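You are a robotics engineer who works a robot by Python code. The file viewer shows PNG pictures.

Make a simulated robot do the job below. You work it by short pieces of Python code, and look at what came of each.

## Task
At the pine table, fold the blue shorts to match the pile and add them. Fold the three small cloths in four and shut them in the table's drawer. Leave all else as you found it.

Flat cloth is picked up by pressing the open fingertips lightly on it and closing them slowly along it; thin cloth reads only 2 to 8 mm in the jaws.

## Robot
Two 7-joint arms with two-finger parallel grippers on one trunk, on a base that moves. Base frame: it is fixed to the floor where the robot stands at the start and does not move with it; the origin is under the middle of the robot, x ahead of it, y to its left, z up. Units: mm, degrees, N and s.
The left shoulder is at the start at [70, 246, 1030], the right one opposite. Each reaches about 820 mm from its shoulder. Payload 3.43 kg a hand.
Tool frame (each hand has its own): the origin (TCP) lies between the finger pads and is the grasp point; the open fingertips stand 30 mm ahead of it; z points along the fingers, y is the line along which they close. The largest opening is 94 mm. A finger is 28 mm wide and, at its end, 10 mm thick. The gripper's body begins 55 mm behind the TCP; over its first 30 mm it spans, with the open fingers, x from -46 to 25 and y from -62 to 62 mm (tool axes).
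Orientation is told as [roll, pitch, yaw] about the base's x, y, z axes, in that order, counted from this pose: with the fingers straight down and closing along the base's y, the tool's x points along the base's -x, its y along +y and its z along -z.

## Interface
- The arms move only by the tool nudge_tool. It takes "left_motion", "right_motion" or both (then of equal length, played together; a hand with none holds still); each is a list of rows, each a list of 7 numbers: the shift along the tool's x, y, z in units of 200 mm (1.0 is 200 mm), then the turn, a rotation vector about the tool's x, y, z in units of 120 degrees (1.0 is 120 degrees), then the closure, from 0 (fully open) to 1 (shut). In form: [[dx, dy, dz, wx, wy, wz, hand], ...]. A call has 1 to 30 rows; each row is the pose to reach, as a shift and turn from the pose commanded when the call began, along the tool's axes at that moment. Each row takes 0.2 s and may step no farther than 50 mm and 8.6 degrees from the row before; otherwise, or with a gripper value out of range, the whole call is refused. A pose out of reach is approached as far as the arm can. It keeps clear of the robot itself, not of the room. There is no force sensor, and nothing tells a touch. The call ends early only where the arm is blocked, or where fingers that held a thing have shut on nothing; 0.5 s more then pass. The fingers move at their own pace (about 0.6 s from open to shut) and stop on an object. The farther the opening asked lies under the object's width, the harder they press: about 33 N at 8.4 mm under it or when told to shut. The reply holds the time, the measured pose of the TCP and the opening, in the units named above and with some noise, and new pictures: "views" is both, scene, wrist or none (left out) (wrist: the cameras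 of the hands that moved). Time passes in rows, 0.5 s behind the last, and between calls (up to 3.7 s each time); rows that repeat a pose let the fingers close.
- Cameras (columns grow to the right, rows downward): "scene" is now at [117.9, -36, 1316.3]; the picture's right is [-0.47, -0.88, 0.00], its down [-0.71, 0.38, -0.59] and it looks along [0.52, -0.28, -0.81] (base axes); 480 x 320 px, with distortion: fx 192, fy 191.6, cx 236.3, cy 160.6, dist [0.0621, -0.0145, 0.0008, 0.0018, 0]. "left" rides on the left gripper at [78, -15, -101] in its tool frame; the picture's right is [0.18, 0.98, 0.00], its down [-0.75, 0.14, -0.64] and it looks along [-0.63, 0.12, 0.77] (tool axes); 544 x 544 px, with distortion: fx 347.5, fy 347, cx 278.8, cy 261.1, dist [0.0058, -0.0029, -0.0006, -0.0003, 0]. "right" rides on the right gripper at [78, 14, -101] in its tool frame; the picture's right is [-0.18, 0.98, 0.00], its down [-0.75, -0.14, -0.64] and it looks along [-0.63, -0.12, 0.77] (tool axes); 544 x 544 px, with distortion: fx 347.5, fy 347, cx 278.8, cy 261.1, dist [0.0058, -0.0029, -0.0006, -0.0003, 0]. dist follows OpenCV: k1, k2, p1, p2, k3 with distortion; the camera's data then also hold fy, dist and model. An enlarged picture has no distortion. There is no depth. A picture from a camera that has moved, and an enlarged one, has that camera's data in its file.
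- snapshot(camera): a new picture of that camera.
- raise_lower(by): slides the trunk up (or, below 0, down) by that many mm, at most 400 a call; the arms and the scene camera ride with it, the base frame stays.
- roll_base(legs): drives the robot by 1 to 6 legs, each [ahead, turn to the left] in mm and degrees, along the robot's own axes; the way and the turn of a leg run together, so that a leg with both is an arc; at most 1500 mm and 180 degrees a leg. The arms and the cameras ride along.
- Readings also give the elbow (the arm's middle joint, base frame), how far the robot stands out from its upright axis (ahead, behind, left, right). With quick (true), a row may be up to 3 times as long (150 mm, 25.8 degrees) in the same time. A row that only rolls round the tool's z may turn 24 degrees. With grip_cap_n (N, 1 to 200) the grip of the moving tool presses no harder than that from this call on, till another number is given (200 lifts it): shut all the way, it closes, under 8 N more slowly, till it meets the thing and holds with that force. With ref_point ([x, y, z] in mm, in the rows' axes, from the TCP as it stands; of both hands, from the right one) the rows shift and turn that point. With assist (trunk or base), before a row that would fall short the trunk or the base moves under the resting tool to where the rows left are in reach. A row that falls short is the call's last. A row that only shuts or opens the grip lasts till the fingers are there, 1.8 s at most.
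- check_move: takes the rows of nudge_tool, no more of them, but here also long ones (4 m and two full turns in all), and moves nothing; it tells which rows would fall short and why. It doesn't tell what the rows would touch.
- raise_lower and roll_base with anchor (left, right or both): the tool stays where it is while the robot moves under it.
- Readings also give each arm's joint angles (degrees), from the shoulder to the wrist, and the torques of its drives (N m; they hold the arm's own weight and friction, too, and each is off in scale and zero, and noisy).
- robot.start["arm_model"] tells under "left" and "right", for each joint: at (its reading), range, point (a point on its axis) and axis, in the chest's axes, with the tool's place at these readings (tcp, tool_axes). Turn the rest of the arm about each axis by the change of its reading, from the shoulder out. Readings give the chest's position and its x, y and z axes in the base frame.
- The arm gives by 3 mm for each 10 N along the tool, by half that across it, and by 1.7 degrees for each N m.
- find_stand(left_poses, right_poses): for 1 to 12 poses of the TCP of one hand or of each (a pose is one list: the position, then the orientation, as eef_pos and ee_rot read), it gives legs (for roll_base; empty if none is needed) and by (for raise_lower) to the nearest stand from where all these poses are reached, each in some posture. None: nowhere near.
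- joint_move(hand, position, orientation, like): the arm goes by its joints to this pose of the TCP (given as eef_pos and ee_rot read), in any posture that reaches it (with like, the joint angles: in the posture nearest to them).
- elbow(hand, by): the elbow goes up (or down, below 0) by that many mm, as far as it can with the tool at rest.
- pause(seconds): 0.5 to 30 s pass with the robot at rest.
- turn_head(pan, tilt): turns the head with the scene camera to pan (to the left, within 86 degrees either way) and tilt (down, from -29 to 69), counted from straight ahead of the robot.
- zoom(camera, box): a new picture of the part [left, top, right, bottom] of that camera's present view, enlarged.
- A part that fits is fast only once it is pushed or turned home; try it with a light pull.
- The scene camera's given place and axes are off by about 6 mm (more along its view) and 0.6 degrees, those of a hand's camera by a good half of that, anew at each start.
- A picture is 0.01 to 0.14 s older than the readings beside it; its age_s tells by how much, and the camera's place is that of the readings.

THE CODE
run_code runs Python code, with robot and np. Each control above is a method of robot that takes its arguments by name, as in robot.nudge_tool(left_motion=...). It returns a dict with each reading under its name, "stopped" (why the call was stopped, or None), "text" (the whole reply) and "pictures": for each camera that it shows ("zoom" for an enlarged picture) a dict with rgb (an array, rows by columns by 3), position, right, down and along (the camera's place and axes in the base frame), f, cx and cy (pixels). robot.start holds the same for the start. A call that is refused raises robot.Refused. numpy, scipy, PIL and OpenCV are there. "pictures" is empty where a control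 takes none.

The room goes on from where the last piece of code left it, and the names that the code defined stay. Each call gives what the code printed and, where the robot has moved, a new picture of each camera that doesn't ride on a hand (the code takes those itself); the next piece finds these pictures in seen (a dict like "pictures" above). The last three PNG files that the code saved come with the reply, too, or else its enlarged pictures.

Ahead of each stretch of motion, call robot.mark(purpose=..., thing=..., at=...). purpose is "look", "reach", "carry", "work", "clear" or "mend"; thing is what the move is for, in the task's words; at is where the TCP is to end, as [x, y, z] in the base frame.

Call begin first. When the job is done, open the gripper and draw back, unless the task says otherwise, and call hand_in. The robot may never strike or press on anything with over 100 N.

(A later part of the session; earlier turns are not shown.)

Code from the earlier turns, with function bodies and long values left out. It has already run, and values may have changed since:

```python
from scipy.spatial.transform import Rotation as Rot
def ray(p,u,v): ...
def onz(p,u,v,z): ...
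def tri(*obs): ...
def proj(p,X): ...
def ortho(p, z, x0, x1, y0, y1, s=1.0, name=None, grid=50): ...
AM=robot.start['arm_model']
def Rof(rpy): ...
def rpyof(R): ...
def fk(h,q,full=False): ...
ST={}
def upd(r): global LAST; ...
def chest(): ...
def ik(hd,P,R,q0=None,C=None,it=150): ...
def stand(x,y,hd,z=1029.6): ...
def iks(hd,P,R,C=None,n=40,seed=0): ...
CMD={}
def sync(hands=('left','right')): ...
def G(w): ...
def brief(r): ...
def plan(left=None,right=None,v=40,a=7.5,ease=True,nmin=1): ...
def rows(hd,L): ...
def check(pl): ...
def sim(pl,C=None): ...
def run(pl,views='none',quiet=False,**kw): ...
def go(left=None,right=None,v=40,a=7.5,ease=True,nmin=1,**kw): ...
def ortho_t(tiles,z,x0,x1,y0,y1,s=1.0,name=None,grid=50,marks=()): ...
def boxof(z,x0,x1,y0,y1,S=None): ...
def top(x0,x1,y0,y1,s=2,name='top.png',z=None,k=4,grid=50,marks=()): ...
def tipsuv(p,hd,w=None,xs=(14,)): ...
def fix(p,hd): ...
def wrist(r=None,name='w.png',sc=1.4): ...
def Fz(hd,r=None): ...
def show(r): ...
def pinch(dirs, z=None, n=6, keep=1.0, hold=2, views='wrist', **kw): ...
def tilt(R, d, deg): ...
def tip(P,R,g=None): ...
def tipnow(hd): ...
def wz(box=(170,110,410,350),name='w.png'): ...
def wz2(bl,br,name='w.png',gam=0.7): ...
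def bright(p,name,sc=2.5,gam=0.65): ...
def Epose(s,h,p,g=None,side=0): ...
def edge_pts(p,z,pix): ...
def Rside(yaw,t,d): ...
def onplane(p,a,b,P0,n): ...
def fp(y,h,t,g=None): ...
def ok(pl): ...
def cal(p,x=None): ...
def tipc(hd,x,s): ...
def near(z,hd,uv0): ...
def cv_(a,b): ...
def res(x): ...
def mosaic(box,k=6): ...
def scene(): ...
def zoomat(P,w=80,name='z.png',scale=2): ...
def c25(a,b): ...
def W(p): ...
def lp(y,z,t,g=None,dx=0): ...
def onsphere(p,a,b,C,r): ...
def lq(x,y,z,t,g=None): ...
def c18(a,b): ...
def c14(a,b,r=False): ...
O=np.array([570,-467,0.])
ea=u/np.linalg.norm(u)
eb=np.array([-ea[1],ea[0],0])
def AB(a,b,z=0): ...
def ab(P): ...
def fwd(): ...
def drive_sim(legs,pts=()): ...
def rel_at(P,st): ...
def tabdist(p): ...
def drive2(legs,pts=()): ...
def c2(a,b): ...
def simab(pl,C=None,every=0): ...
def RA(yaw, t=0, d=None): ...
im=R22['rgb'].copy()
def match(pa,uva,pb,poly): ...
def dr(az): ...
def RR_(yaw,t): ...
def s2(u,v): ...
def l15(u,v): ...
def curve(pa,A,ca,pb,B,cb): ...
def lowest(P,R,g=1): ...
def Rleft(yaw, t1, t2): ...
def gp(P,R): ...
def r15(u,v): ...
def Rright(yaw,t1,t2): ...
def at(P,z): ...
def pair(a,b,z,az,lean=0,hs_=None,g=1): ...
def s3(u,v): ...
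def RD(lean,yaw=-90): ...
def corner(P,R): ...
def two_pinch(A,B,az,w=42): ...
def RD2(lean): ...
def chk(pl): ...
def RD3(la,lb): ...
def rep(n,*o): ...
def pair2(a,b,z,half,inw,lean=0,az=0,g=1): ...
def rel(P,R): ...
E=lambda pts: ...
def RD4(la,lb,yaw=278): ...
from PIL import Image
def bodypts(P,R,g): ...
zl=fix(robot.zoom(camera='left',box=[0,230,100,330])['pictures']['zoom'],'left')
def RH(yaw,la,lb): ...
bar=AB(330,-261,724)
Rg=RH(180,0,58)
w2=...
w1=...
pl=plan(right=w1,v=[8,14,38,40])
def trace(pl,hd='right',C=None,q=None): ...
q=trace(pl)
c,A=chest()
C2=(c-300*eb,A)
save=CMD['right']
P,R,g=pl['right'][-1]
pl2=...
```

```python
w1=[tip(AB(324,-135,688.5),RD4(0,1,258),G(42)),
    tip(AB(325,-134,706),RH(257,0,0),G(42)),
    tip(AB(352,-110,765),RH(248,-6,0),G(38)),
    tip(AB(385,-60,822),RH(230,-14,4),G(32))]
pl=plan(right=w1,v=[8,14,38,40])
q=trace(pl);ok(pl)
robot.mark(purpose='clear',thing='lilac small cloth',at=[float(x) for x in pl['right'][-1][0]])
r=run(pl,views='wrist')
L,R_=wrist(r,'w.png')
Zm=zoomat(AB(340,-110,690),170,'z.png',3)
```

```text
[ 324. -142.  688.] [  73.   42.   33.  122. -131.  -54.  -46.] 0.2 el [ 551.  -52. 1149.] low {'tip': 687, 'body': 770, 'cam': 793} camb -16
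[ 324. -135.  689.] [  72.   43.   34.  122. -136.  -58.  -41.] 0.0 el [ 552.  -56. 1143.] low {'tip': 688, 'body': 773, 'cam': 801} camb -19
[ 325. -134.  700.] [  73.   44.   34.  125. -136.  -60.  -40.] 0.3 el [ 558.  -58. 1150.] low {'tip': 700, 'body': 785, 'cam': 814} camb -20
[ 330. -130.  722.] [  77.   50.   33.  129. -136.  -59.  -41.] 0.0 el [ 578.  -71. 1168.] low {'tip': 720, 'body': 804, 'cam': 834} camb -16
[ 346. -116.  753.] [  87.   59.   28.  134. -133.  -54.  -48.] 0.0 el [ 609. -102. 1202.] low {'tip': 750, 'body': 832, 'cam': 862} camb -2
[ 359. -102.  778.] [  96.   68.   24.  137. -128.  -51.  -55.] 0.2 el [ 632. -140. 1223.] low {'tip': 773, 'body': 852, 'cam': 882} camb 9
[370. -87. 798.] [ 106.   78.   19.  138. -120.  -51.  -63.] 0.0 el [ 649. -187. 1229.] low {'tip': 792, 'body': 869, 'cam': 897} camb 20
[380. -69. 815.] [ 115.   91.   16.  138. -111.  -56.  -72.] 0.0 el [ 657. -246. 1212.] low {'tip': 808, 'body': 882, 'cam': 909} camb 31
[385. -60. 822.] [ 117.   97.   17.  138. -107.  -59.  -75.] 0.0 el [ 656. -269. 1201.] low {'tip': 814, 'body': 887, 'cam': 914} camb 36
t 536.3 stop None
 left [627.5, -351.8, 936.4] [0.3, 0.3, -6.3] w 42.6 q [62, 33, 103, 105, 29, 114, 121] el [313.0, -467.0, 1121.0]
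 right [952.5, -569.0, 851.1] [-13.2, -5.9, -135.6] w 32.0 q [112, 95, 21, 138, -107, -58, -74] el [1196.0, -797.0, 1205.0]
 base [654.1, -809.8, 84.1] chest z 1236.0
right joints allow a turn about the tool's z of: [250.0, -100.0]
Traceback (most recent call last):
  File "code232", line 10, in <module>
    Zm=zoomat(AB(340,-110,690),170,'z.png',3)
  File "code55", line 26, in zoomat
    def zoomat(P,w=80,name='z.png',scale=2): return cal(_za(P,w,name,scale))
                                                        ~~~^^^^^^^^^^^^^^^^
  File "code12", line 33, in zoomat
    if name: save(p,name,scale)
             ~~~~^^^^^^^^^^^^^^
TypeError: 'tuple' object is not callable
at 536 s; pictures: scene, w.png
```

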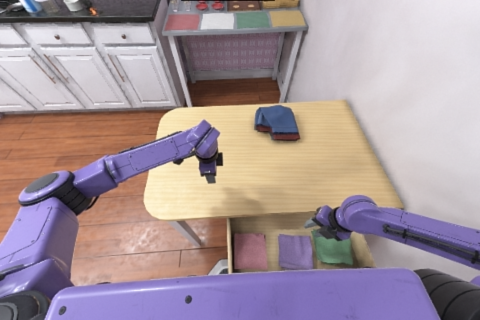

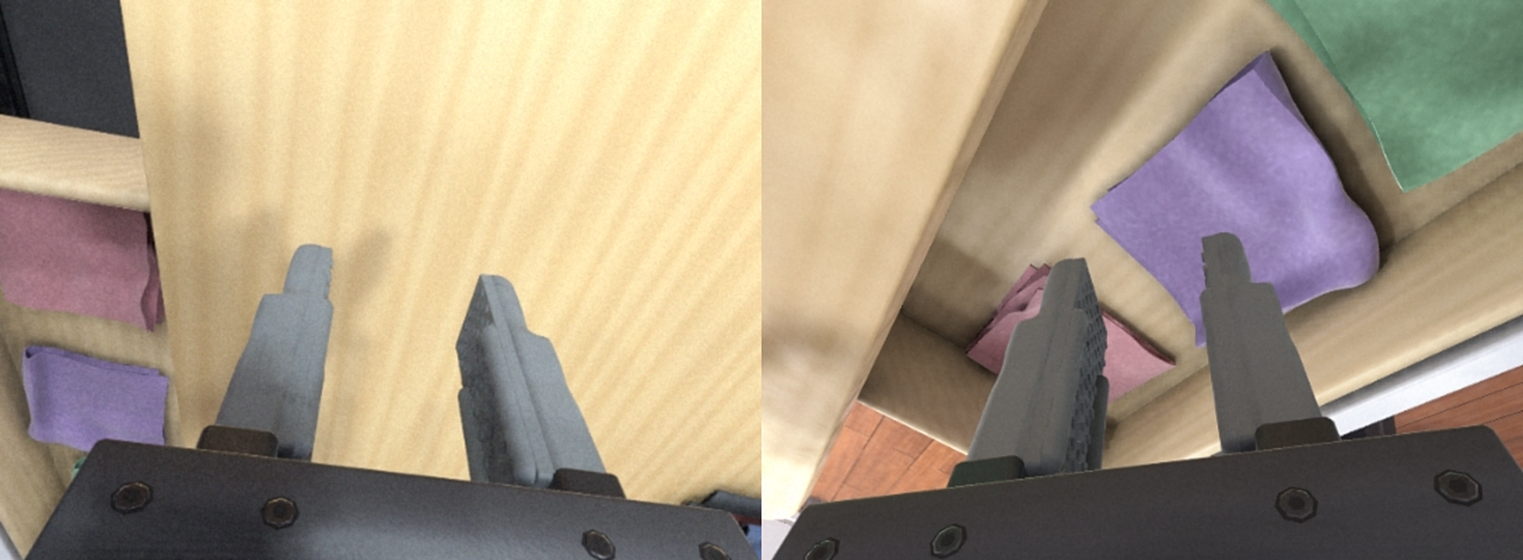

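```python
def save(p,name,scale=2):
    im=Image.fromarray(np.array(p['rgb'],np.uint8));im.resize((int(im.width*scale),int(im.height*scale)),Image.LANCZOS).save(name)
Zm=zoomat(AB(340,-110,690),160,'z.png',3)
Zg=zoomat(AB(490,-110,690),70,'zg.png',2)
Zp=zoomat(AB(340,435,830),70,'zp.png',2)
```

```text
at 536 s; pictures: z.png, zg.png, zp.png
```

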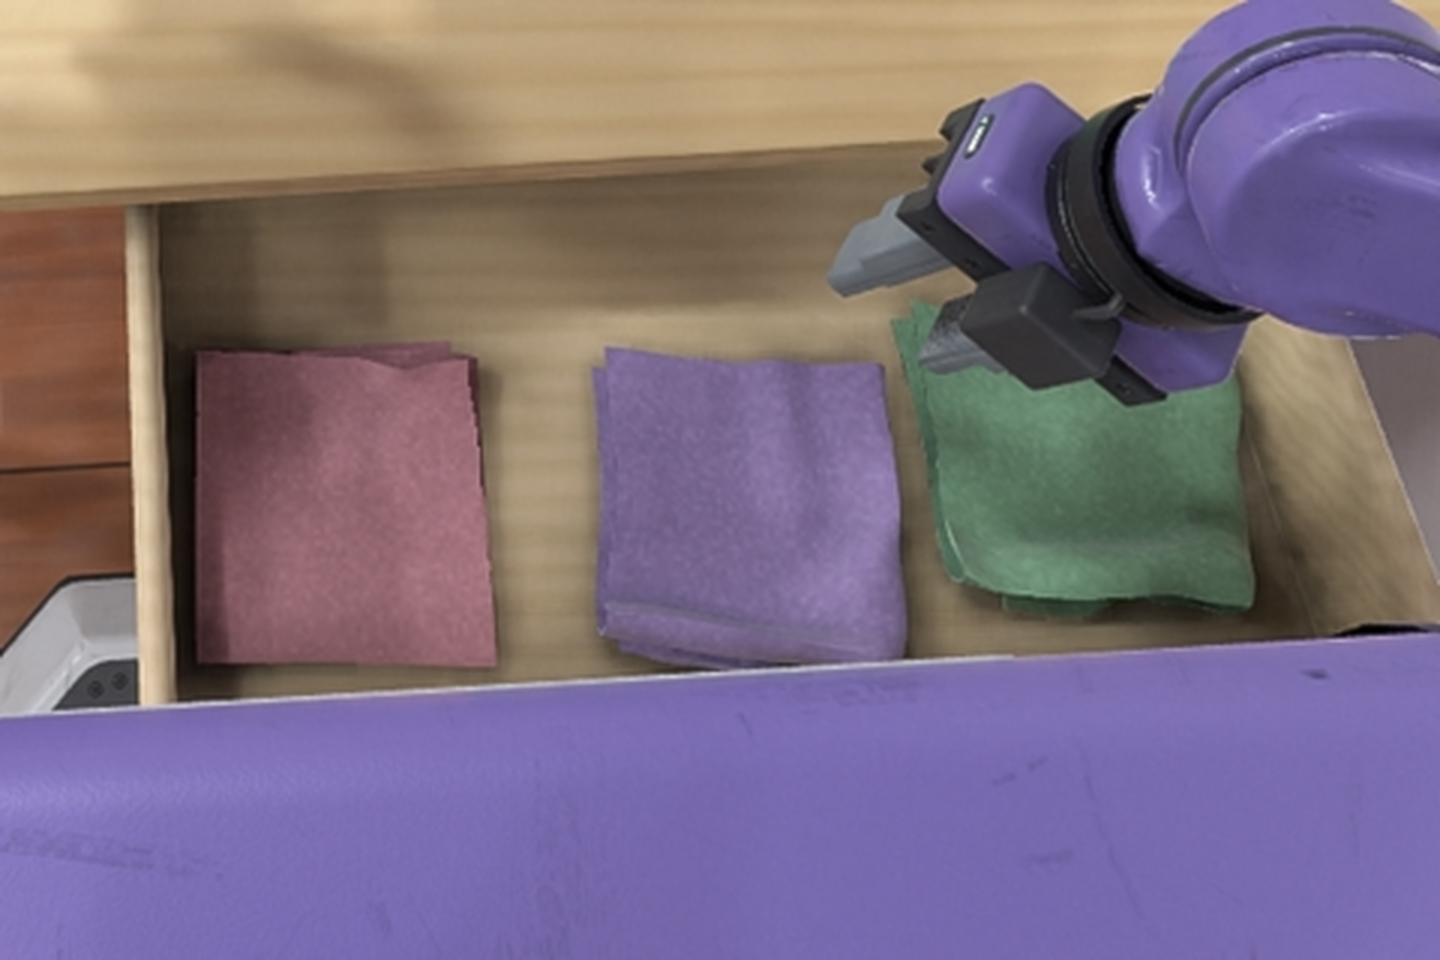

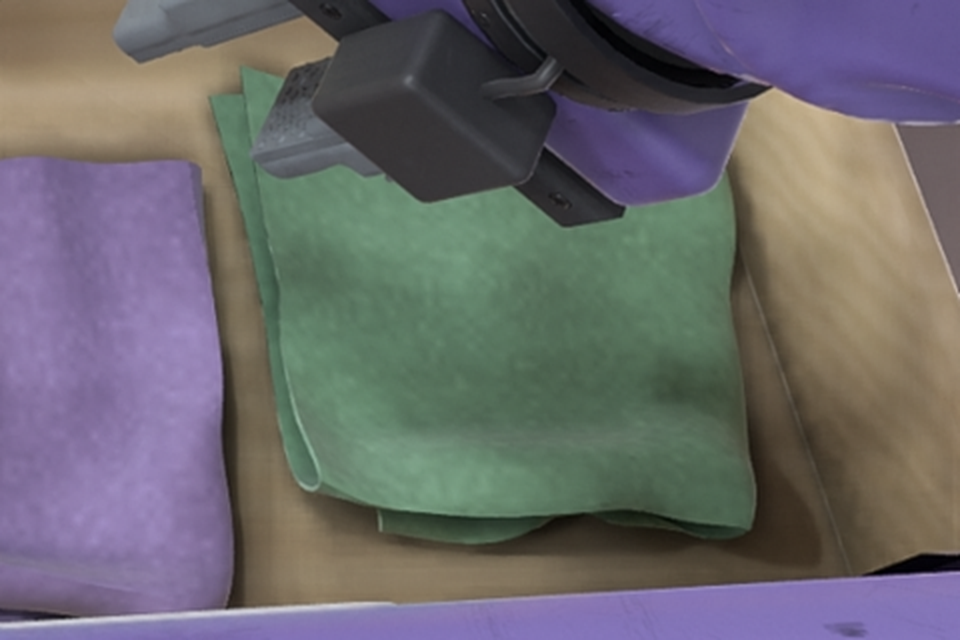

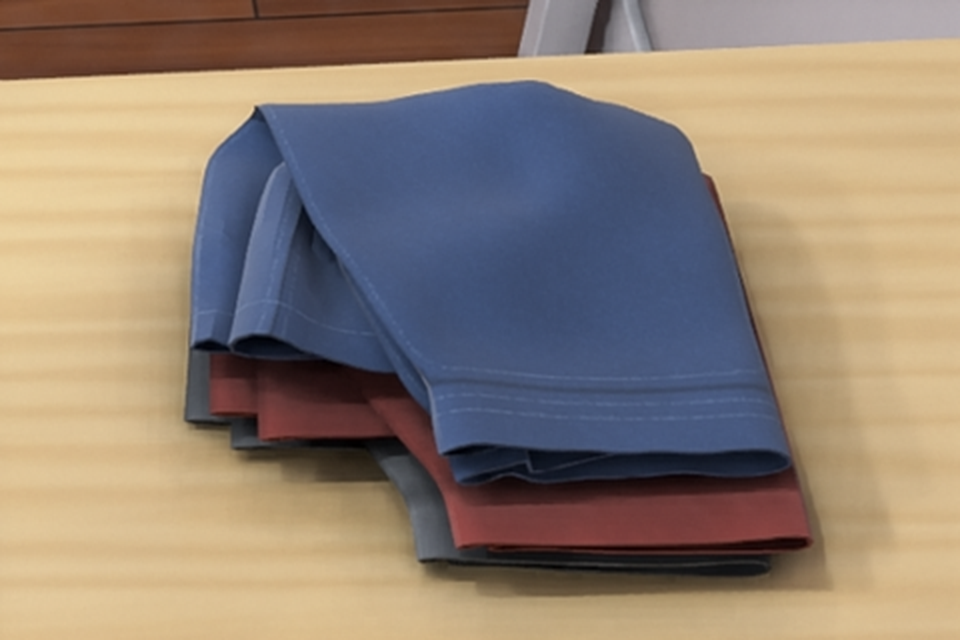

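```python
robot.mark(purpose='reach',thing="table's drawer",at=[float(x) for x in CMD['right'][0]-300*eb])
r=upd(robot.roll_base(legs=[[-300,0]]));brief(r);sync()
print(r['text'][:600])
print(ab(np.r_[ST['robot x, y, heading'][:2],0]),ab(tipnow('right')),ab(tipnow('left')))
Zm=zoomat(AB(330,-150,720),170,'z.png',3)
```

```text
t 538.5 stop None
 left [595.9, -653.1, 935.5] [0.2, 0.3, -6.3] w 42.6 q [62, 33, 103, 105, 29, 114, 121] el [281.0, -770.0, 1121.0]
 right [920.9, -870.5, 850.5] [-13.2, -5.9, -135.6] w 32.0 q [112, 95, 21, 138, -107, -58, -74] el [1164.0, -1100.0, 1205.0]
 base [623.5, -1111.6, 84.2] chest z 1236.0
time_s: 538.5
left_eef_pos: [595.9, -653.1, 935.5]
left_ee_rot: [0.2, 0.3, -6.3]
left_gripper_width: 42.6
left_joint angles: [62.4, 32.6, 102.6, 104.6, 29.0, 113.9, 121.0]
left_joint torques: [13.76, -0.07, 7.41, 0.85, 0.11, 0.2, -0.25]
left_elbow: [281.0, -770.0, 1121.0]
right_eef_pos: [920.9, -870.5, 850.5]
right_ee_rot: [-13.2, -5.9, -135.6]
right_gripper_width: 32.0
right_joint angles: [112.5, 94.9, 21.2, 138.1, -107.4, -57.5, -73.7]
right_joint torques: [4.13, -3.96, 4.98, 3.67, 0.17, 0.17, -0.06]
right_elbow: [1164.0, -1100.0, 1205.0]
trunk travel left (down, up): [-816.0, 24.0]
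robot x,
[ 120.24678486 -635.54080965    0.        ] [ 383.76925045 -362.7620459   821.44734968] [  44.9570502  -182.29171743  905.500594  ]
at 539 s; pictures: scene, z.png
```

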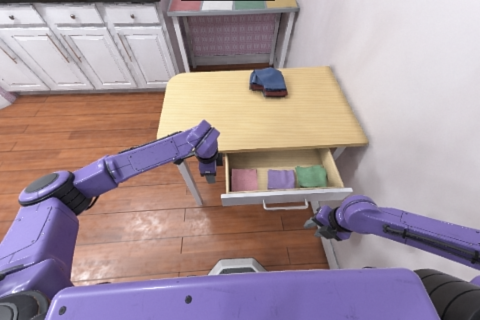

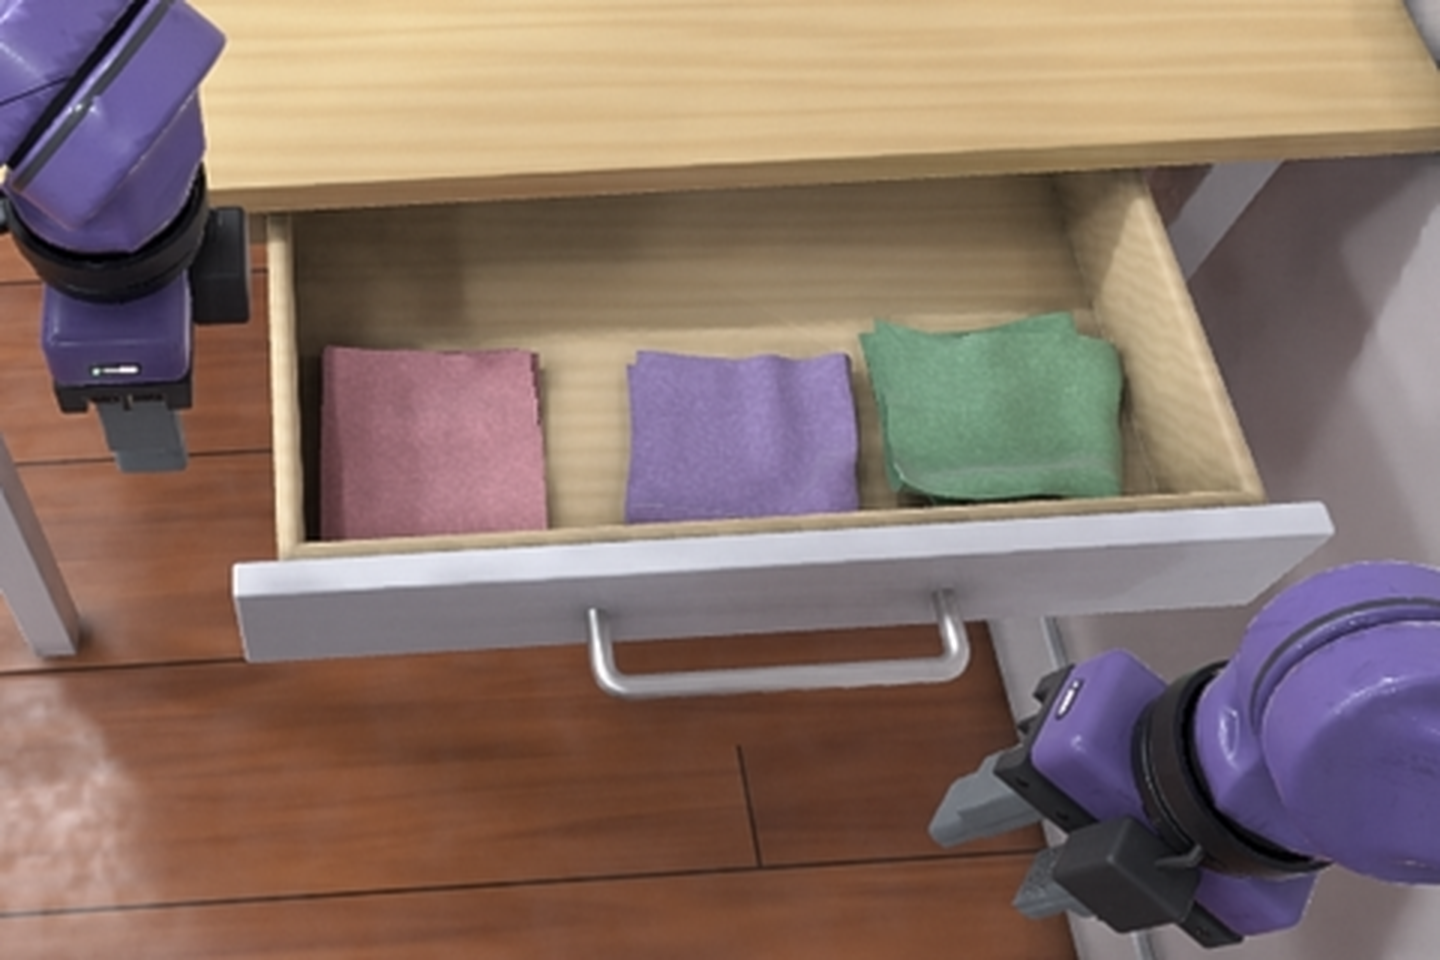

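```python
print(ST['time_s'],ST['robot x, y, heading'],ab(tipnow('right')).round(),ST['right_joint angles'])
Zm=zoomat(AB(330,-150,720),170,'z.png',3)
for n,p,z in [('bar L',(630,686),724),('bar R',(940,667),724),('root L',(594,612),724),('root R',(942,597),724),('edge L',(260,188),801),('edge R',(1400,128),801),('front TL',(240,595),785),('front TR',(1334,532),785)]:
    print(n,ab(onz(Zm,*s3(*p),z)).round(1))
bar=AB(330,-261,724);Rg=RH(180,0,58)
cands={'A':[tip(AB(365,-345,800),RH(208,-14,32),G(32)),(bar-90*Rg[:,2]+[0,0,4],RH(183,-2,55),G(32)),(bar-65*Rg[:,2],Rg,G(32))]}
for k,w in cands.items():
    pl=plan(right=w+[(bar-15*Rg[:,2],Rg,G(32)),(bar-15*Rg[:,2]+256*eb,Rg,1)],v=40)
    trace(pl);print(robot.check_move(right_motion=rows('right',pl['right'][:30]))['text'][:700])
```

```text
538.5 [623.5, -1111.6, 84.2] [ 384. -363.  821.] [112.5, 94.9, 21.2, 138.1, -107.4, -57.5, -73.7]
bar L [ 258.9 -258.4  724. ]
bar R [ 414.8 -257.2  724. ]
root L [ 245.9 -219.1  724. ]
root R [ 424.5 -220.8  724. ]
edge L [ 84.1   1.  801. ]
edge R [710.3   5.2 801. ]
front TL [  69.6 -224.   785. ]
front TR [ 597.5 -220.9  785. ]
[ 383. -361.  821.] [ 112.   98.   21.  139. -112.  -56.  -72.] 0.0 el [ 656. -579. 1199.] low {'tip': 812, 'body': 884, 'cam': 913} camb -271
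[ 380. -358.  818.] [ 112.  102.   18.  140. -123.  -52.  -66.] 0.1 el [ 652. -602. 1190.] low {'tip': 808, 'body': 876, 'cam': 909} camb -284
[ 377. -355.  814.] [ 114.  107.   13.  141. -134.  -49.  -60.] 0.0 el [ 646. -623. 1178.] low {'tip': 803, 'body': 866, 'cam': 903} camb -298
[ 372. -351.  809.] [ 118.  117.    6.  141. -144.  -48.  -58.] 0.0 el [ 627. -663. 1151.] low {'tip': 796, 'body': 854, 'cam': 894} camb -313
[ 368. -347.  803.] [ 120.  135.    3.  140. -149.  -49.  -68.] 0.0 el [ 572. -726. 1109.] low {'tip': 788, 'body': 840, 'cam': 883} camb -328
[ 362. -343.  797.] [ 120.  143.   -0.  138. -160.  -43.  -67.] 0.0 el [ 542. -749. 1096.] low {'tip': 781, 'body': 826, 'cam': 869} camb -344
[ 352. -338.  790.] [ 120.  147.   -3.  136. -164.  -37.  -68.] 19.7 el [ 524. -759. 1088.] low {'tip': 771, 'body': 809, 'cam': 854} camb -358
[ 340. -331.  780.] [ 121.  147.   -5.  132. -164.  -31.  -72.] 46.6 el [ 523. -757. 1086.] low {'tip': 760, 'body': 791, 'cam': 835} camb -370
[ 331. -321.  768.] [ 123.  147.   -5.  128. -164.  -24.  -81.] 75.9 el [ 523. -753. 1080.] low {'tip': 747, 'body': 771, 'cam': 813} camb -380
[ 330. -305.  752.] [ 127.  147.   -3.  122. -164.  -18.  -91.] 114.3 el [ 524. -739. 1065.] low {'tip': 730, 'body': 747, 'cam': 787} camb -379
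[ 330. -272.  727.] [ 136.  147.   -2.  115. -164.  -18.  -92.] 140.7 el [ 524. -711. 1040.] low {'tip': 705, 'body': 719, 'cam': 758} camb -351
[ 330. -239.  716.] [ 143.  147.   -3.  111. -164.  -21.  -85.] 144.5 el [ 524. -687. 1024.] low {'tip': 694, 'body': 708, 'cam': 747} camb -318
[ 330. -204.  716.] [ 149.  147.   -4.  108. -164.  -25.  -75.] 136.7 el [ 523. -665. 1013.] low {'tip': 696, 'body': 708, 'cam': 747} camb -283
[ 330. -169.  716.] [ 155.  147.   -6.  104. -164.  -28.  -66.] 133.9 el [ 523. -641. 1002.] low {'tip': 698, 'body': 708, 'cam': 747} camb -247
[ 330. -132.  716.] [ 161.  147.   -9.  100. -164.  -30.  -58.] 136.8 el [ 522. -614.  994.] low {'tip': 700, 'body': 708, 'cam': 747} camb -210
[330. -94. 716.] [ 168.  147.  -11.   94. -164.  -31.  -52.] 145.1 el [ 520. -585.  989.] low {'tip': 702, 'body': 708, 'cam': 747} camb -172
[330. -54. 716.] [ 170.  147.  -14.   88. -164.  -31.  -46.] 167.6 el [ 519. -578.  988.] low {'tip': 704, 'body': 708, 'cam': 747} camb -133
[330. -13. 716.] [ 170.  147.  -19.   83. -164.  -34.  -39.] 223.0 el [ 517. -579.  987.] low {'tip': 706, 'body': 708, 'cam': 747} camb -92
[330.   8. 716.] [ 170.  147.  -22.   82. -164.  -36.  -33.] 260.4 el [ 516. -579.  986.] low {'tip': 707, 'body': 708, 'cam': 747} camb -71
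right hand would fall short: row 7, 8, 9, 10, 11, 12, 13, 14, 15, 16, 17, 18, 19 (row 7: joint 2, 5 at its end (1 is at the shoulder); short by 9.0 mm and 4.0 degrees; another posture of the arm reaches the last pose; with assist the robot looks for a place from which the rows are in reach)
at 539 s; pictures: scene, z.png
```

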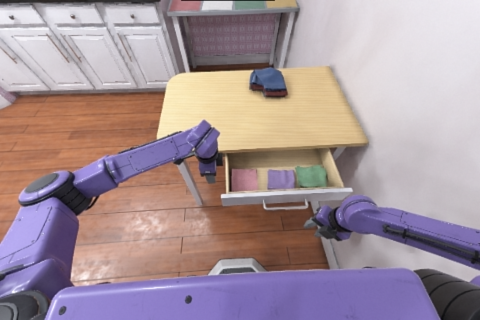

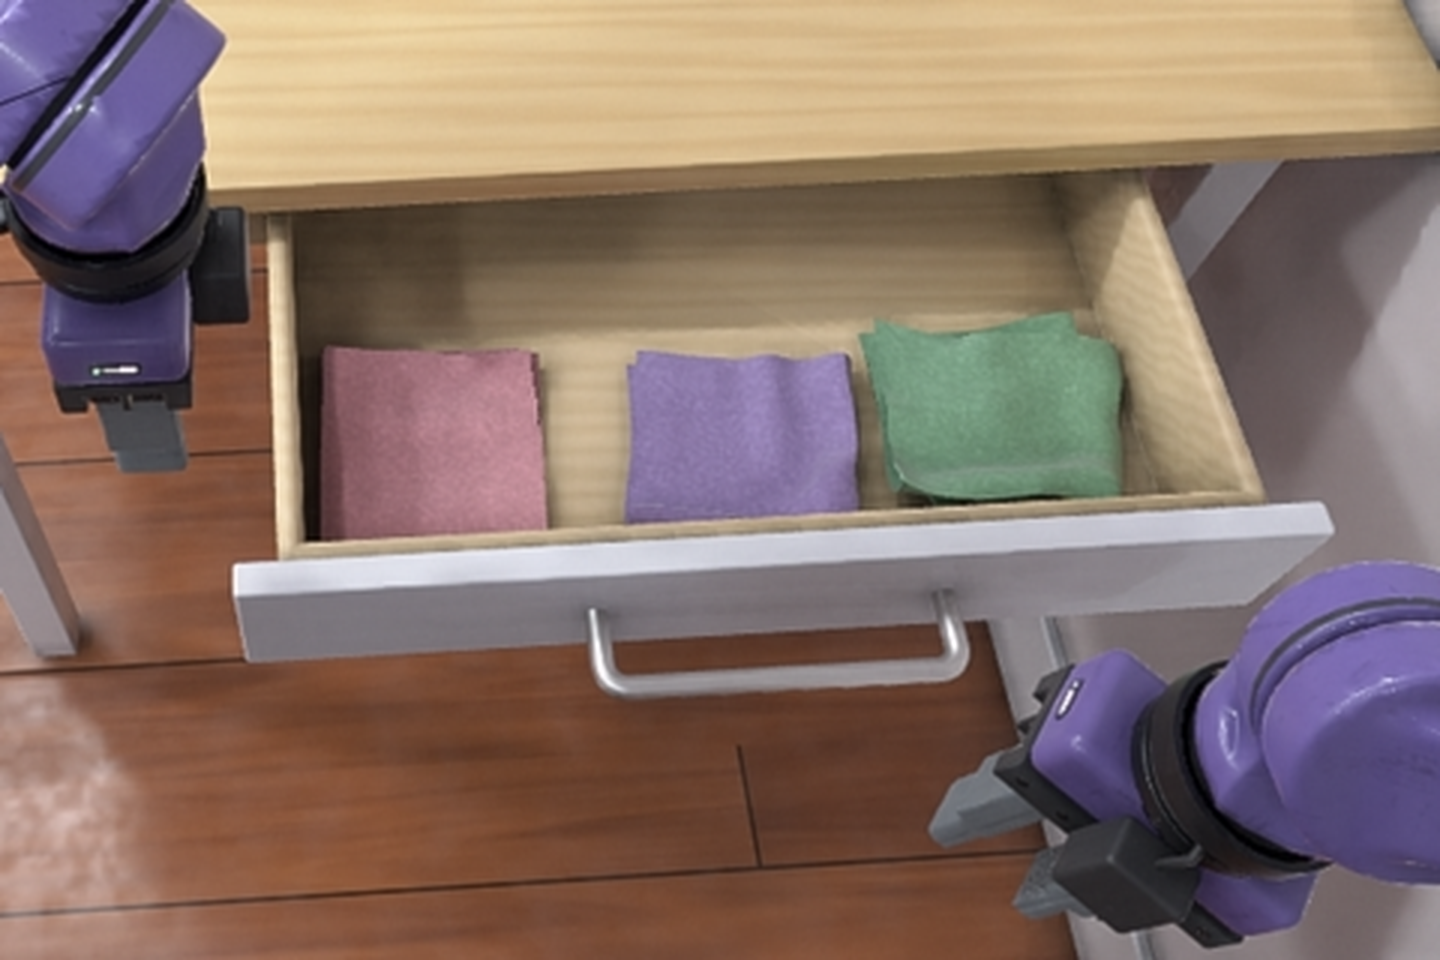

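```python
bar=AB(335,-259,724)
def Rbar(lb,sw): return RH(180,0,lb)@Rot.from_euler('y',sw,degrees=True).as_matrix()
print([ (ab(O+100*Rbar(58,s)[:,2])-ab(O)).round() for s in(-20,20)])
rg=np.array(AM['right']['range'])
def score(pl):
    q=np.array(ST['right_joint angles']);w=0;qs=[q];el=[]
    for P,R,g in pl['right']:
        q,e,pts=ik('right',P,R,q,None,it=25);w=max(w,e);qs.append(q);el.append(ab(pts[3]))
    qs=np.array(qs);return round(w,1),round(float(np.abs(np.diff(qs,axis=0)).sum())),round(float(np.abs(np.diff(qs,axis=0)).max())),round(float(np.minimum(qs-rg[:,0],rg[:,1]-qs).min())),round(max(e[0] for e in el)),qs[-1].round()
res=[]
for lb in(45,58):
  for sw in(-20,0,20,35):
    Rg=Rbar(lb,sw)
    for nm,mid in [('none',None),('-a',tip(AB(385,-335,790),RH(210,-28,25),G(32))),('-a2',tip(AB(385,-335,770),RH(205,-35,35),G(32))),('down',tip(AB(360,-325,765),RH(205,-5,15),G(32))),('+a',tip(AB(350,-320,775),RH(200,12,18),G(32)))]:
        w=([mid] if mid else [])+[(bar-70*Rg[:,2],Rg,G(32)),(bar-15*Rg[:,2],Rg,G(32)),(bar-15*Rg[:,2]+256*eb,Rg,1)]
        pl=plan(right=w,v=40);s=score(pl)
        if s[0]<3: print(lb,sw,nm,len(pl['right']),s);res.append((lb,sw,nm,w))
```

```text
[array([-34.,  80., -50.]), array([ 34.,  80., -50.])]
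45 20 none 19 (np.float64(0.1), 670, 25, 1, 657, array([  68.,   14.,   51.,   58., -137.,  -62.,   33.]))
45 20 down 19 (np.float64(0.1), 669, 23, 6, 657, array([  68.,   14.,   51.,   58., -137.,  -62.,   33.]))
45 20 +a 20 (np.float64(0.3), 637, 25, 6, 657, array([  68.,   14.,   51.,   58., -137.,  -62.,   33.]))
45 35 none 21 (np.float64(0.1), 782, 27, 0, 657, array([  58.,    4.,   63.,   38., -133.,  -77.,   27.]))
45 35 down 21 (np.float64(0.2), 778, 23, 6, 657, array([  58.,    4.,   63.,   38., -133.,  -77.,   27.]))
45 35 +a 21 (np.float64(0.3), 744, 25, 6, 657, array([  60.,    2.,   56.,   38., -127.,  -75.,   29.]))
58 0 +a 21 (np.float64(0.3), 751, 26, 3, 656, array([  78.,  -13.,  -13.,   65., -156.,  -50.,  112.]))
58 20 down 21 (np.float64(0.2), 733, 23, 4, 657, array([  69.,    7.,   35.,   56., -142.,  -67.,   60.]))
58 20 +a 21 (np.float64(0.3), 684, 26, 6, 657, array([  69.,    7.,   35.,   56., -142.,  -67.,   60.]))
58 35 none 21 (np.float64(0.2), 823, 27, 0, 657, array([  55.,    2.,   57.,   35., -141.,  -78.,   45.]))
58 35 down 22 (np.float64(0.2), 812, 23, 6, 657, array([  55.,    2.,   57.,   35., -141.,  -78.,   45.]))
58 35 +a 22 (np.float64(0.2), 787, 25, 6, 657, array([  57.,    1.,   52.,   35., -137.,  -78.,   46.]))
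at 539 s; pictures: none, as the robot has not moved
```

```python
for lb,sw in[(54,14),(54,20)]:
    Rg=Rbar(lb,sw)
    for nm,mid in [('down',tip(AB(355,-328,772),RH(205,0,18),G(32))),('+a',tip(AB(345,-325,775),RH(200,12,20),G(32)))]:
        w=[mid,(bar-70*Rg[:,2],Rg,G(32)),(bar-15*Rg[:,2],Rg,G(32)),(bar-15*Rg[:,2]+256*eb,Rg,1)]
        pl=plan(right=w,v=40);print(lb,sw,nm,score(pl));chk(pl)
    d=bodypts(*pl['right'][-1]);print({k:(v.min(0).round().tolist(),v.max(0).round().tolist()) for k,v in d.items()})
    d=bodypts(bar-15*Rg[:,2],Rg,G(32));print('open at grasp',d['tip'].max(0).round())
```

```text
54 14 down (np.float64(0.1), 679, 25, 6, 657, array([  75.,    5.,   24.,   61., -142.,  -56.,   64.]))
20 every row is in reach
54 14 +a (np.float64(0.2), 666, 27, 5, 657, array([  75.,    5.,   24.,   61., -142.,  -56.,   64.]))
20 every row is in reach
{'tip': ([325.0, 0.0, 705.0], [352.0, 17.0, 726.0]), 'body': ([266.0, -123.0, 707.0], [342.0, -13.0, 835.0]), 'cam': ([358.0, -159.0, 761.0], [416.0, -73.0, 850.0])}
open at grasp [ 352. -229.  738.]
54 20 down (np.float64(0.2), 684, 25, 6, 657, array([  69.,    9.,   39.,   57., -141.,  -64.,   52.]))
20 every row is in reach
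54 20 +a (np.float64(0.2), 673, 26, 5, 657, array([  69.,    9.,   39.,   57., -141.,  -64.,   52.]))
21 every row is in reach
{'tip': ([327.0, -1.0, 705.0], [353.0, 18.0, 727.0]), 'body': ([258.0, -122.0, 703.0], [335.0, -7.0, 834.0]), 'cam': ([342.0, -164.0, 763.0], [402.0, -75.0, 854.0])}
open at grasp [ 353. -228.  740.]
at 539 s; pictures: scene
```

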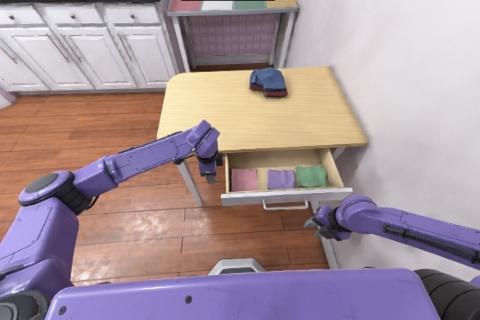

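```python
Rg=Rbar(56,14)
pl=plan(right=[tip(AB(355,-328,772),RH(205,0,18),G(32)),(bar-70*Rg[:,2],Rg,G(32))],v=40)
trace(pl);ok(pl)
robot.mark(purpose='reach',thing="table's drawer",at=[float(x) for x in bar-15*Rg[:,2]])
r=run(pl,views='wrist')
L,R_=wrist(r,'w.png')
Zm=zoomat(AB(335,-259,724),70,'z.png',2)
```

```text
[ 380. -358.  814.] [ 113.   89.   18.  138. -115.  -53.  -63.] 0.1 el [ 657. -537. 1216.] low {'tip': 807, 'body': 880, 'cam': 909} camb -267
[ 371. -348.  800.] [ 105.   77.   21.  137. -130.  -49.  -39.] 0.0 el [ 647. -482. 1229.] low {'tip': 793, 'body': 867, 'cam': 902} camb -271
[ 364. -339.  788.] [  95.   70.   28.  136. -139.  -53.  -18.] 0.0 el [ 635. -449. 1220.] low {'tip': 780, 'body': 852, 'cam': 892} camb -276
[ 358. -332.  777.] [  88.   64.   34.  134. -143.  -61.   -2.] 0.0 el [ 622. -424. 1205.] low {'tip': 768, 'body': 837, 'cam': 884} camb -284
[ 353. -325.  769.] [  81.   61.   38.  133. -147.  -68.   11.] 0.0 el [ 611. -410. 1189.] low {'tip': 759, 'body': 823, 'cam': 874} camb -294
[ 347. -318.  763.] [  75.   58.   41.  131. -154.  -74.   22.] 0.0 el [ 603. -405. 1170.] low {'tip': 750, 'body': 806, 'cam': 861} camb -307
[ 341. -311.  757.] [  74.   52.   38.  129. -158.  -82.   37.] 0.0 el [ 585. -385. 1159.] low {'tip': 741, 'body': 790, 'cam': 848} camb -321
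[ 336. -305.  752.] [  75.   42.   33.  126. -157.  -91.   56.] 0.0 el [ 549. -351. 1154.] low {'tip': 734, 'body': 775, 'cam': 834} camb -335
[ 332. -300.  749.] [  76.   31.   28.  123. -151. -101.   74.] 0.0 el [ 505. -322. 1147.] low {'tip': 728, 'body': 761, 'cam': 820} camb -349
[ 329. -296.  746.] [  73.   25.   27.  119. -144. -111.   87.] 0.0 el [ 476. -313. 1132.] low {'tip': 724, 'body': 748, 'cam': 806} camb -360
[ 326. -292.  745.] [  67.   25.   31.  115. -142. -121.   93.] 0.0 el [ 477. -326. 1106.] low {'tip': 722, 'body': 738, 'cam': 793} camb -371
[ 325. -291.  746.] [  64.   25.   34.  113. -141. -126.   96.] 0.0 el [ 477. -333. 1094.] low {'tip': 722, 'body': 734, 'cam': 787} camb -376
t 541.5 stop None
 left [595.9, -655.1, 936.5] [0.3, 0.3, -6.3] w 42.6 q [62, 32, 103, 104, 29, 114, 121] el [281.0, -770.0, 1122.0]
 right [853.5, -815.8, 762.9] [-56.9, 7.9, 162.5] w 32.0 q [48, 40, 53, 113, -161, -120, 76] el [1060.0, -921.0, 1064.0]
 base [623.5, -1111.8, 84.2] chest z 1236.4
right joints allow a turn about the tool's z of: [100.0, -300.0]
at 541 s; pictures: scene, w.png, z.png
```

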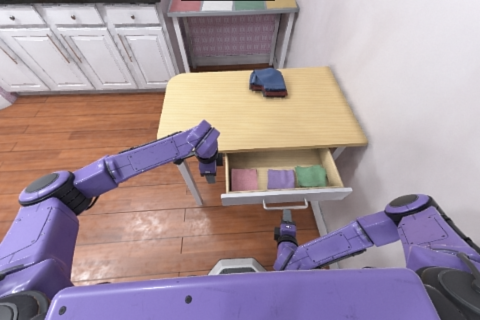

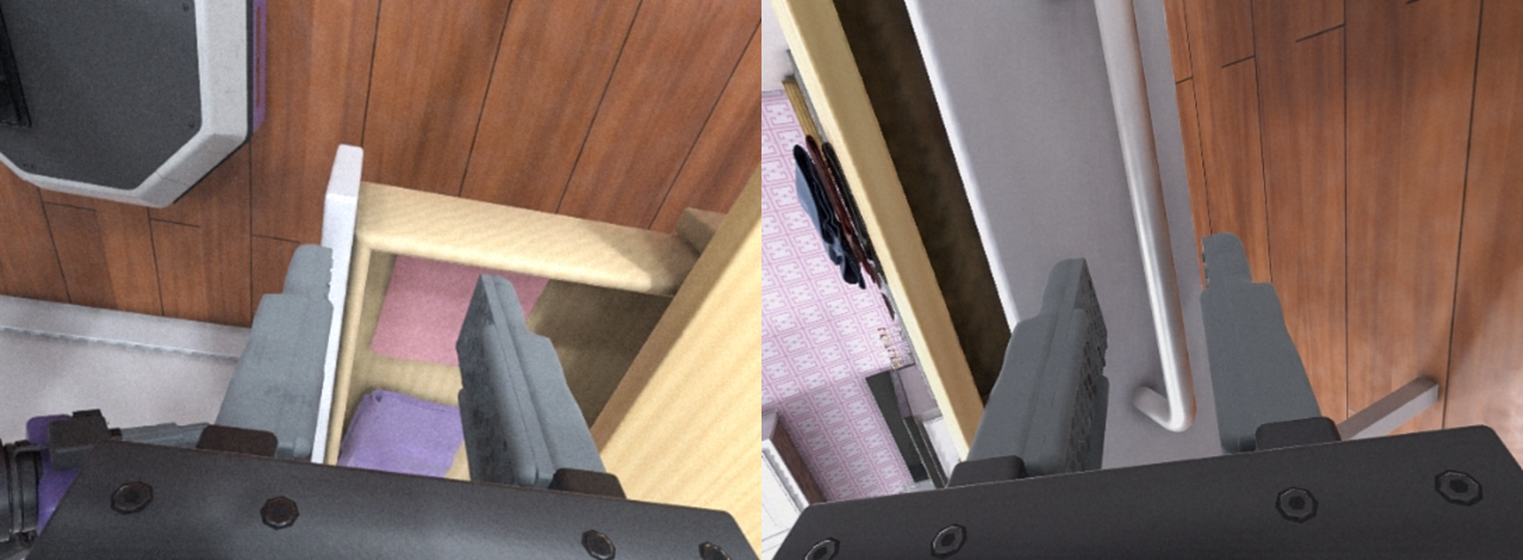

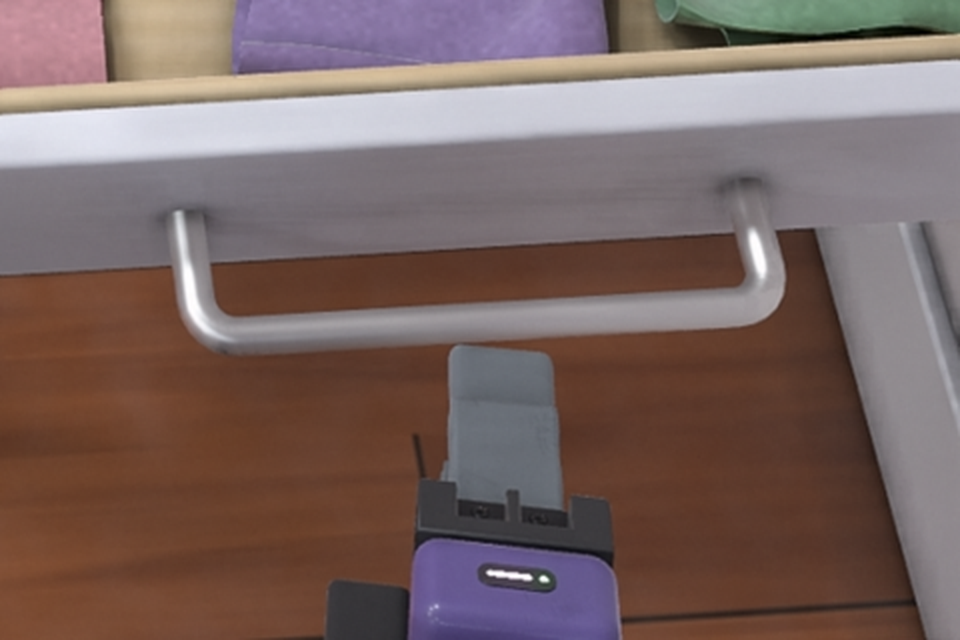

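```python
def line_bz(obs):
    A=[];y=[]
    for p,u,v in obs:
        o,d=ray(p,u,v);o=ab(o);d=np.array([d@ea,d@eb,d[2]]);n=np.array([-d[2],d[1]]);n/=np.linalg.norm(n);A.append(n);y.append(n@o[1:])
    s=np.linalg.lstsq(np.array(A),np.array(y),rcond=None)[0];return s.round(1),(np.array(A)@s-y).round(1)
print(line_bz([(Zm,*s2(300,332)),(Zm,*s2(680,311)),(R_,*c14(1135,150,True)),(R_,*c14(1170,340,True))]))
print('root',[ (ab(x).round(1),e) for x,e in [tri((Zm,*s2(186,220)),(R_,*c14(1142,399,True)))]])
print('table edge',[ab(onz(scene_,*uv,801)).round(1) for scene_,uv in []])
pl=plan(right=[(bar-15*Rg[:,2],Rg,G(32)),(bar-15*Rg[:,2]+256*eb,Rg,1)],v=40);trace(pl);chk(pl)
```

```text
(array([-259.6,  725.4]), array([ 0.1, -0.1, -0.2,  0.2]))
root [(array([ 247.1, -221.6,  725.9]), [0.3, 0.3])]
table edge []
[ 331. -276.  732.] [  61.   28.   37.  109. -148. -119.   89.] 0.0 el [ 490. -346. 1089.] low {'tip': 708, 'body': 720, 'cam': 773} camb -361
[ 339. -244.  716.] [  68.   20.   29.  104. -144. -111.   93.] 0.0 el [ 455. -320. 1107.] low {'tip': 692, 'body': 704, 'cam': 757} camb -329
[ 342. -210.  716.] [  71.   18.   28.  100. -144. -103.   91.] 0.0 el [ 446. -310. 1122.] low {'tip': 694, 'body': 704, 'cam': 757} camb -294
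[ 344. -174.  716.] [  74.   16.   26.   96. -144.  -96.   88.] 0.0 el [ 436. -301. 1134.] low {'tip': 696, 'body': 704, 'cam': 757} camb -259
[ 345. -137.  716.] [  76.   14.   25.   91. -145.  -88.   85.] 0.0 el [ 424. -295. 1144.] low {'tip': 698, 'body': 704, 'cam': 757} camb -221
[345. -98. 716.] [  78.   11.   24.   85. -145.  -80.   81.] 0.0 el [ 411. -291. 1149.] low {'tip': 700, 'body': 704, 'cam': 757} camb -182
[344. -57. 716.] [  78.    8.   23.   77. -144.  -71.   77.] 0.0 el [ 399. -290. 1148.] low {'tip': 702, 'body': 704, 'cam': 757} camb -141
[341. -13. 716.] [  76.    6.   23.   67. -144.  -62.   71.] 0.1 el [ 384. -291. 1141.] low {'tip': 704, 'body': 704, 'cam': 757} camb -98
[339.   9. 716.] [  75.    4.   22.   60. -143.  -57.   67.] 0.0 el [ 376. -293. 1133.] low {'tip': 705, 'body': 704, 'cam': 757} camb -75
9 every row is in reach
at 541 s; pictures: scene
```

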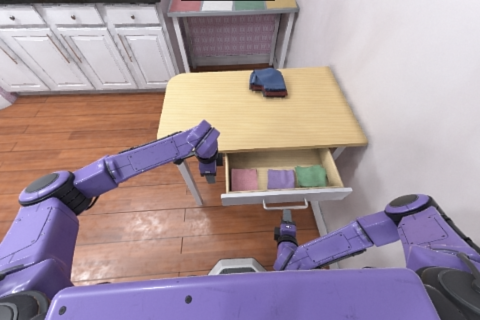

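```python
bar=AB(335,-259.6,725.4);Pg=bar-13*Rg[:,2]
pl=plan(right=[(Pg,Rg,G(30))],v=25)
pl['right']+= [(Pg,Rg,1.0)]
ok(pl);r=run(pl)
print('width',r['right_gripper_width'],(ab(r['right_eef_pos'])-ab(Pg)).round(1))
assert 7<r['right_gripper_width']<15
ds=[6,18,36,58,82,106,130,154,178,200,218,232,242,249,253]
pl={'right':[(Pg+d*eb,Rg,1.0) for d in ds]}
ok(pl)
robot.mark(purpose='work',thing="table's drawer",at=[float(x) for x in Pg+247*eb])
r=run(pl,views='wrist')
print('moved',(ab(r['right_eef_pos'])-ab(Pg)).round(1),r['right_joint torques'])
L,R_=wrist(r,'w.png')
Zm=zoomat(AB(330,0,740),130,'z.png',3)
```

```text
t 543.1 stop None
 left [596.1, -655.1, 936.6] [0.3, 0.3, -6.3] w 42.6 q [62, 32, 103, 105, 29, 114, 121] el [281.0, -770.0, 1121.0]
 right [872.0, -772.4, 732.3] [-56.8, 8.0, 162.3] w 11.7 q [59, 31, 41, 104, -155, -110, 82] el [1030.0, -871.0, 1084.0]
 base [623.5, -1111.8, 84.2] chest z 1236.1
right joints allow a turn about the tool's z of: [100.0, -290.0]
width 11.7 [ 0.3 -2.3 -0.2]
t 546.5 stop None
 left [595.4, -656.5, 937.4] [0.4, 0.3, -6.3] w 42.6 q [62, 32, 103, 105, 29, 114, 121] el [281.0, -770.0, 1122.0]
 right [894.9, -528.0, 731.7] [-56.1, 8.3, 162.7] w 11.7 q [72, 10, 33, 63, -148, -61, 61] el [940.0, -806.0, 1125.0]
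 base [623.5, -1111.8, 84.2] chest z 1236.1
right joints allow a turn about the tool's z of: [130.0, -200.0]
moved [ -2.4 243.2  -0.8] [26.17, 1.93, 4.82, -10.26, -1.49, -2.3, 0.3]
at 547 s; pictures: scene, w.png, z.png
```

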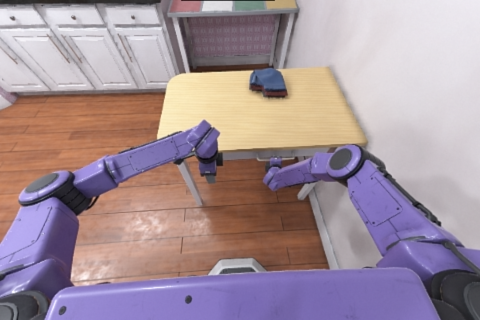

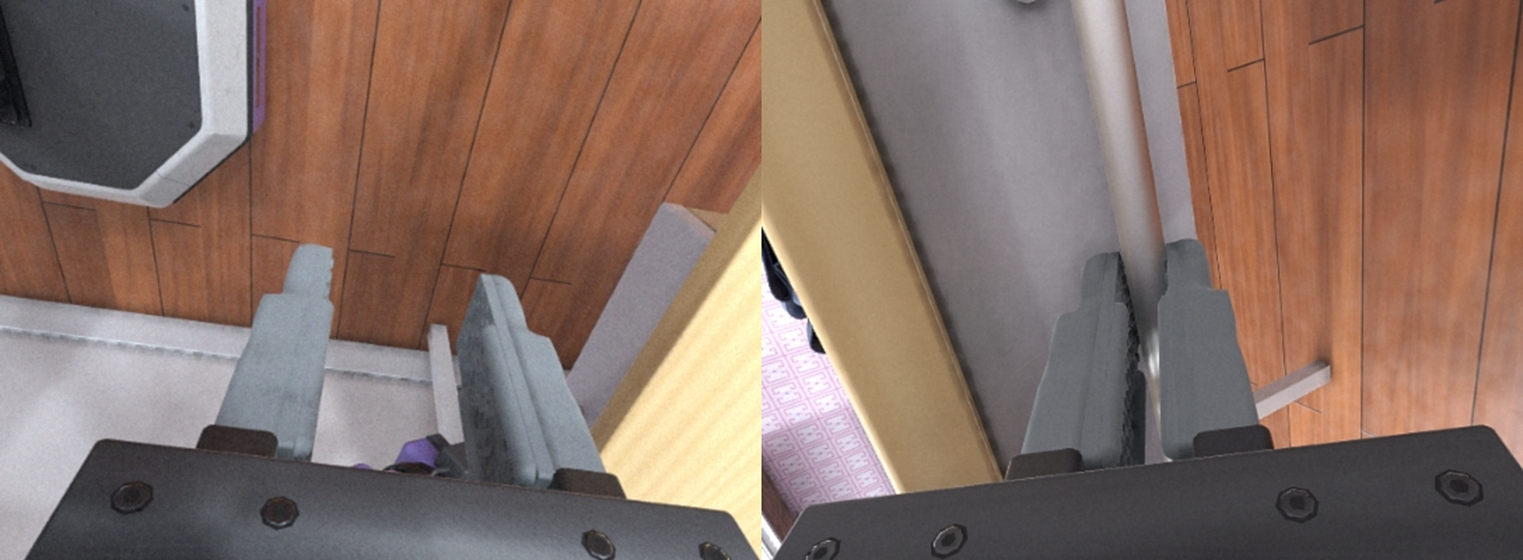

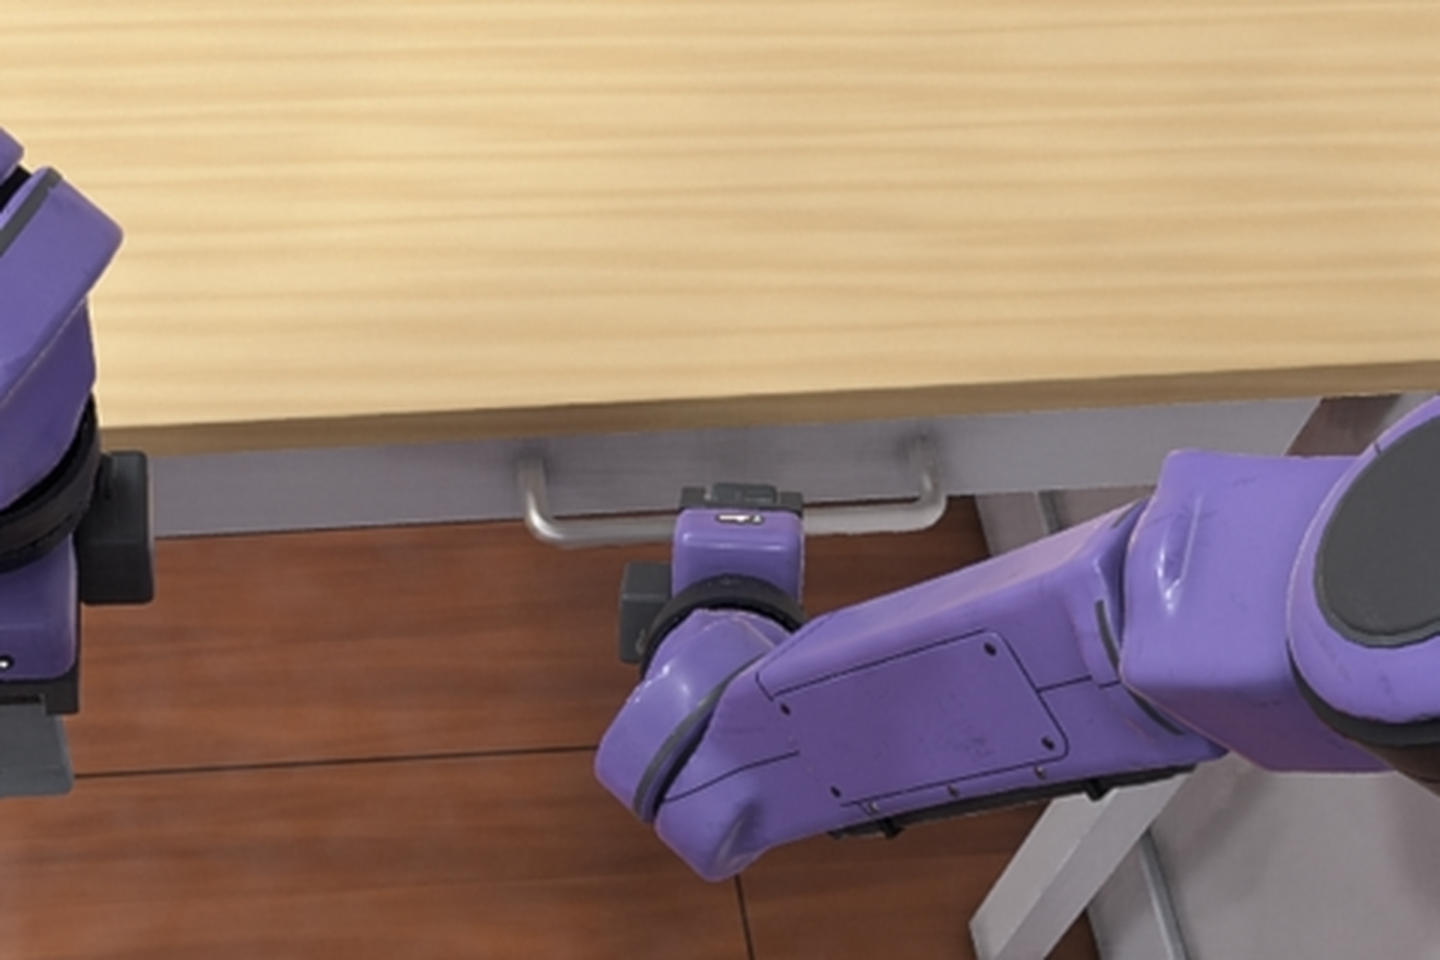

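```python
zl0=fix(robot.zoom(camera='left',box=[450,120,544,214])['pictures']['zoom'],'left')
pl={'right':[(Pg+d*eb,Rg,1.0) for d in (256,259)]}
ok(pl);r=run(pl,views='wrist')
print('moved',(ab(r['right_eef_pos'])-ab(Pg)).round(1),r['right_joint torques'])
zl1=fix(robot.zoom(camera='left',box=[450,120,544,214])['pictures']['zoom'],'left')
im=np.hstack([zl0['rgb'],zl1['rgb']]);Image.fromarray((255*(im/255.)**0.7).astype(np.uint8)).resize((1632,816),Image.LANCZOS).save('wl.png')
Zm=zoomat(AB(330,0,740),130,'z.png',3)
```

```text
OFF right [ -4.  -15.4  -0.8]
t 547.3 stop None
 left [595.7, -658.0, 938.1] [0.5, 0.3, -6.4] w 42.6 q [62, 32, 103, 105, 29, 114, 121] el [281.0, -770.0, 1122.0]
 right [894.9, -527.9, 731.7] [-55.9, 8.3, 162.7] w 11.7 q [72, 10, 32, 62, -147, -60, 60] el [938.0, -806.0, 1125.0]
 base [623.5, -1112.0, 84.1] chest z 1236.2
right joints allow a turn about the tool's z of: [130.0, -200.0]
Traceback (most recent call last):
  File "code241", line 3, in <module>
    ok(pl);r=run(pl,views='wrist')
             ~~~^^^^^^^^^^^^^^^^^^
  File "code11", line 72, in run
    brief(r);sync(list(part));raise RuntimeError('stopped early')
                              ^^^^^^^^^^^^^^^^^^^^^^^^^^^^^^^^^^^
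RuntimeError: stopped early
at 547 s; pictures: scene, 1018_zoom.png
```

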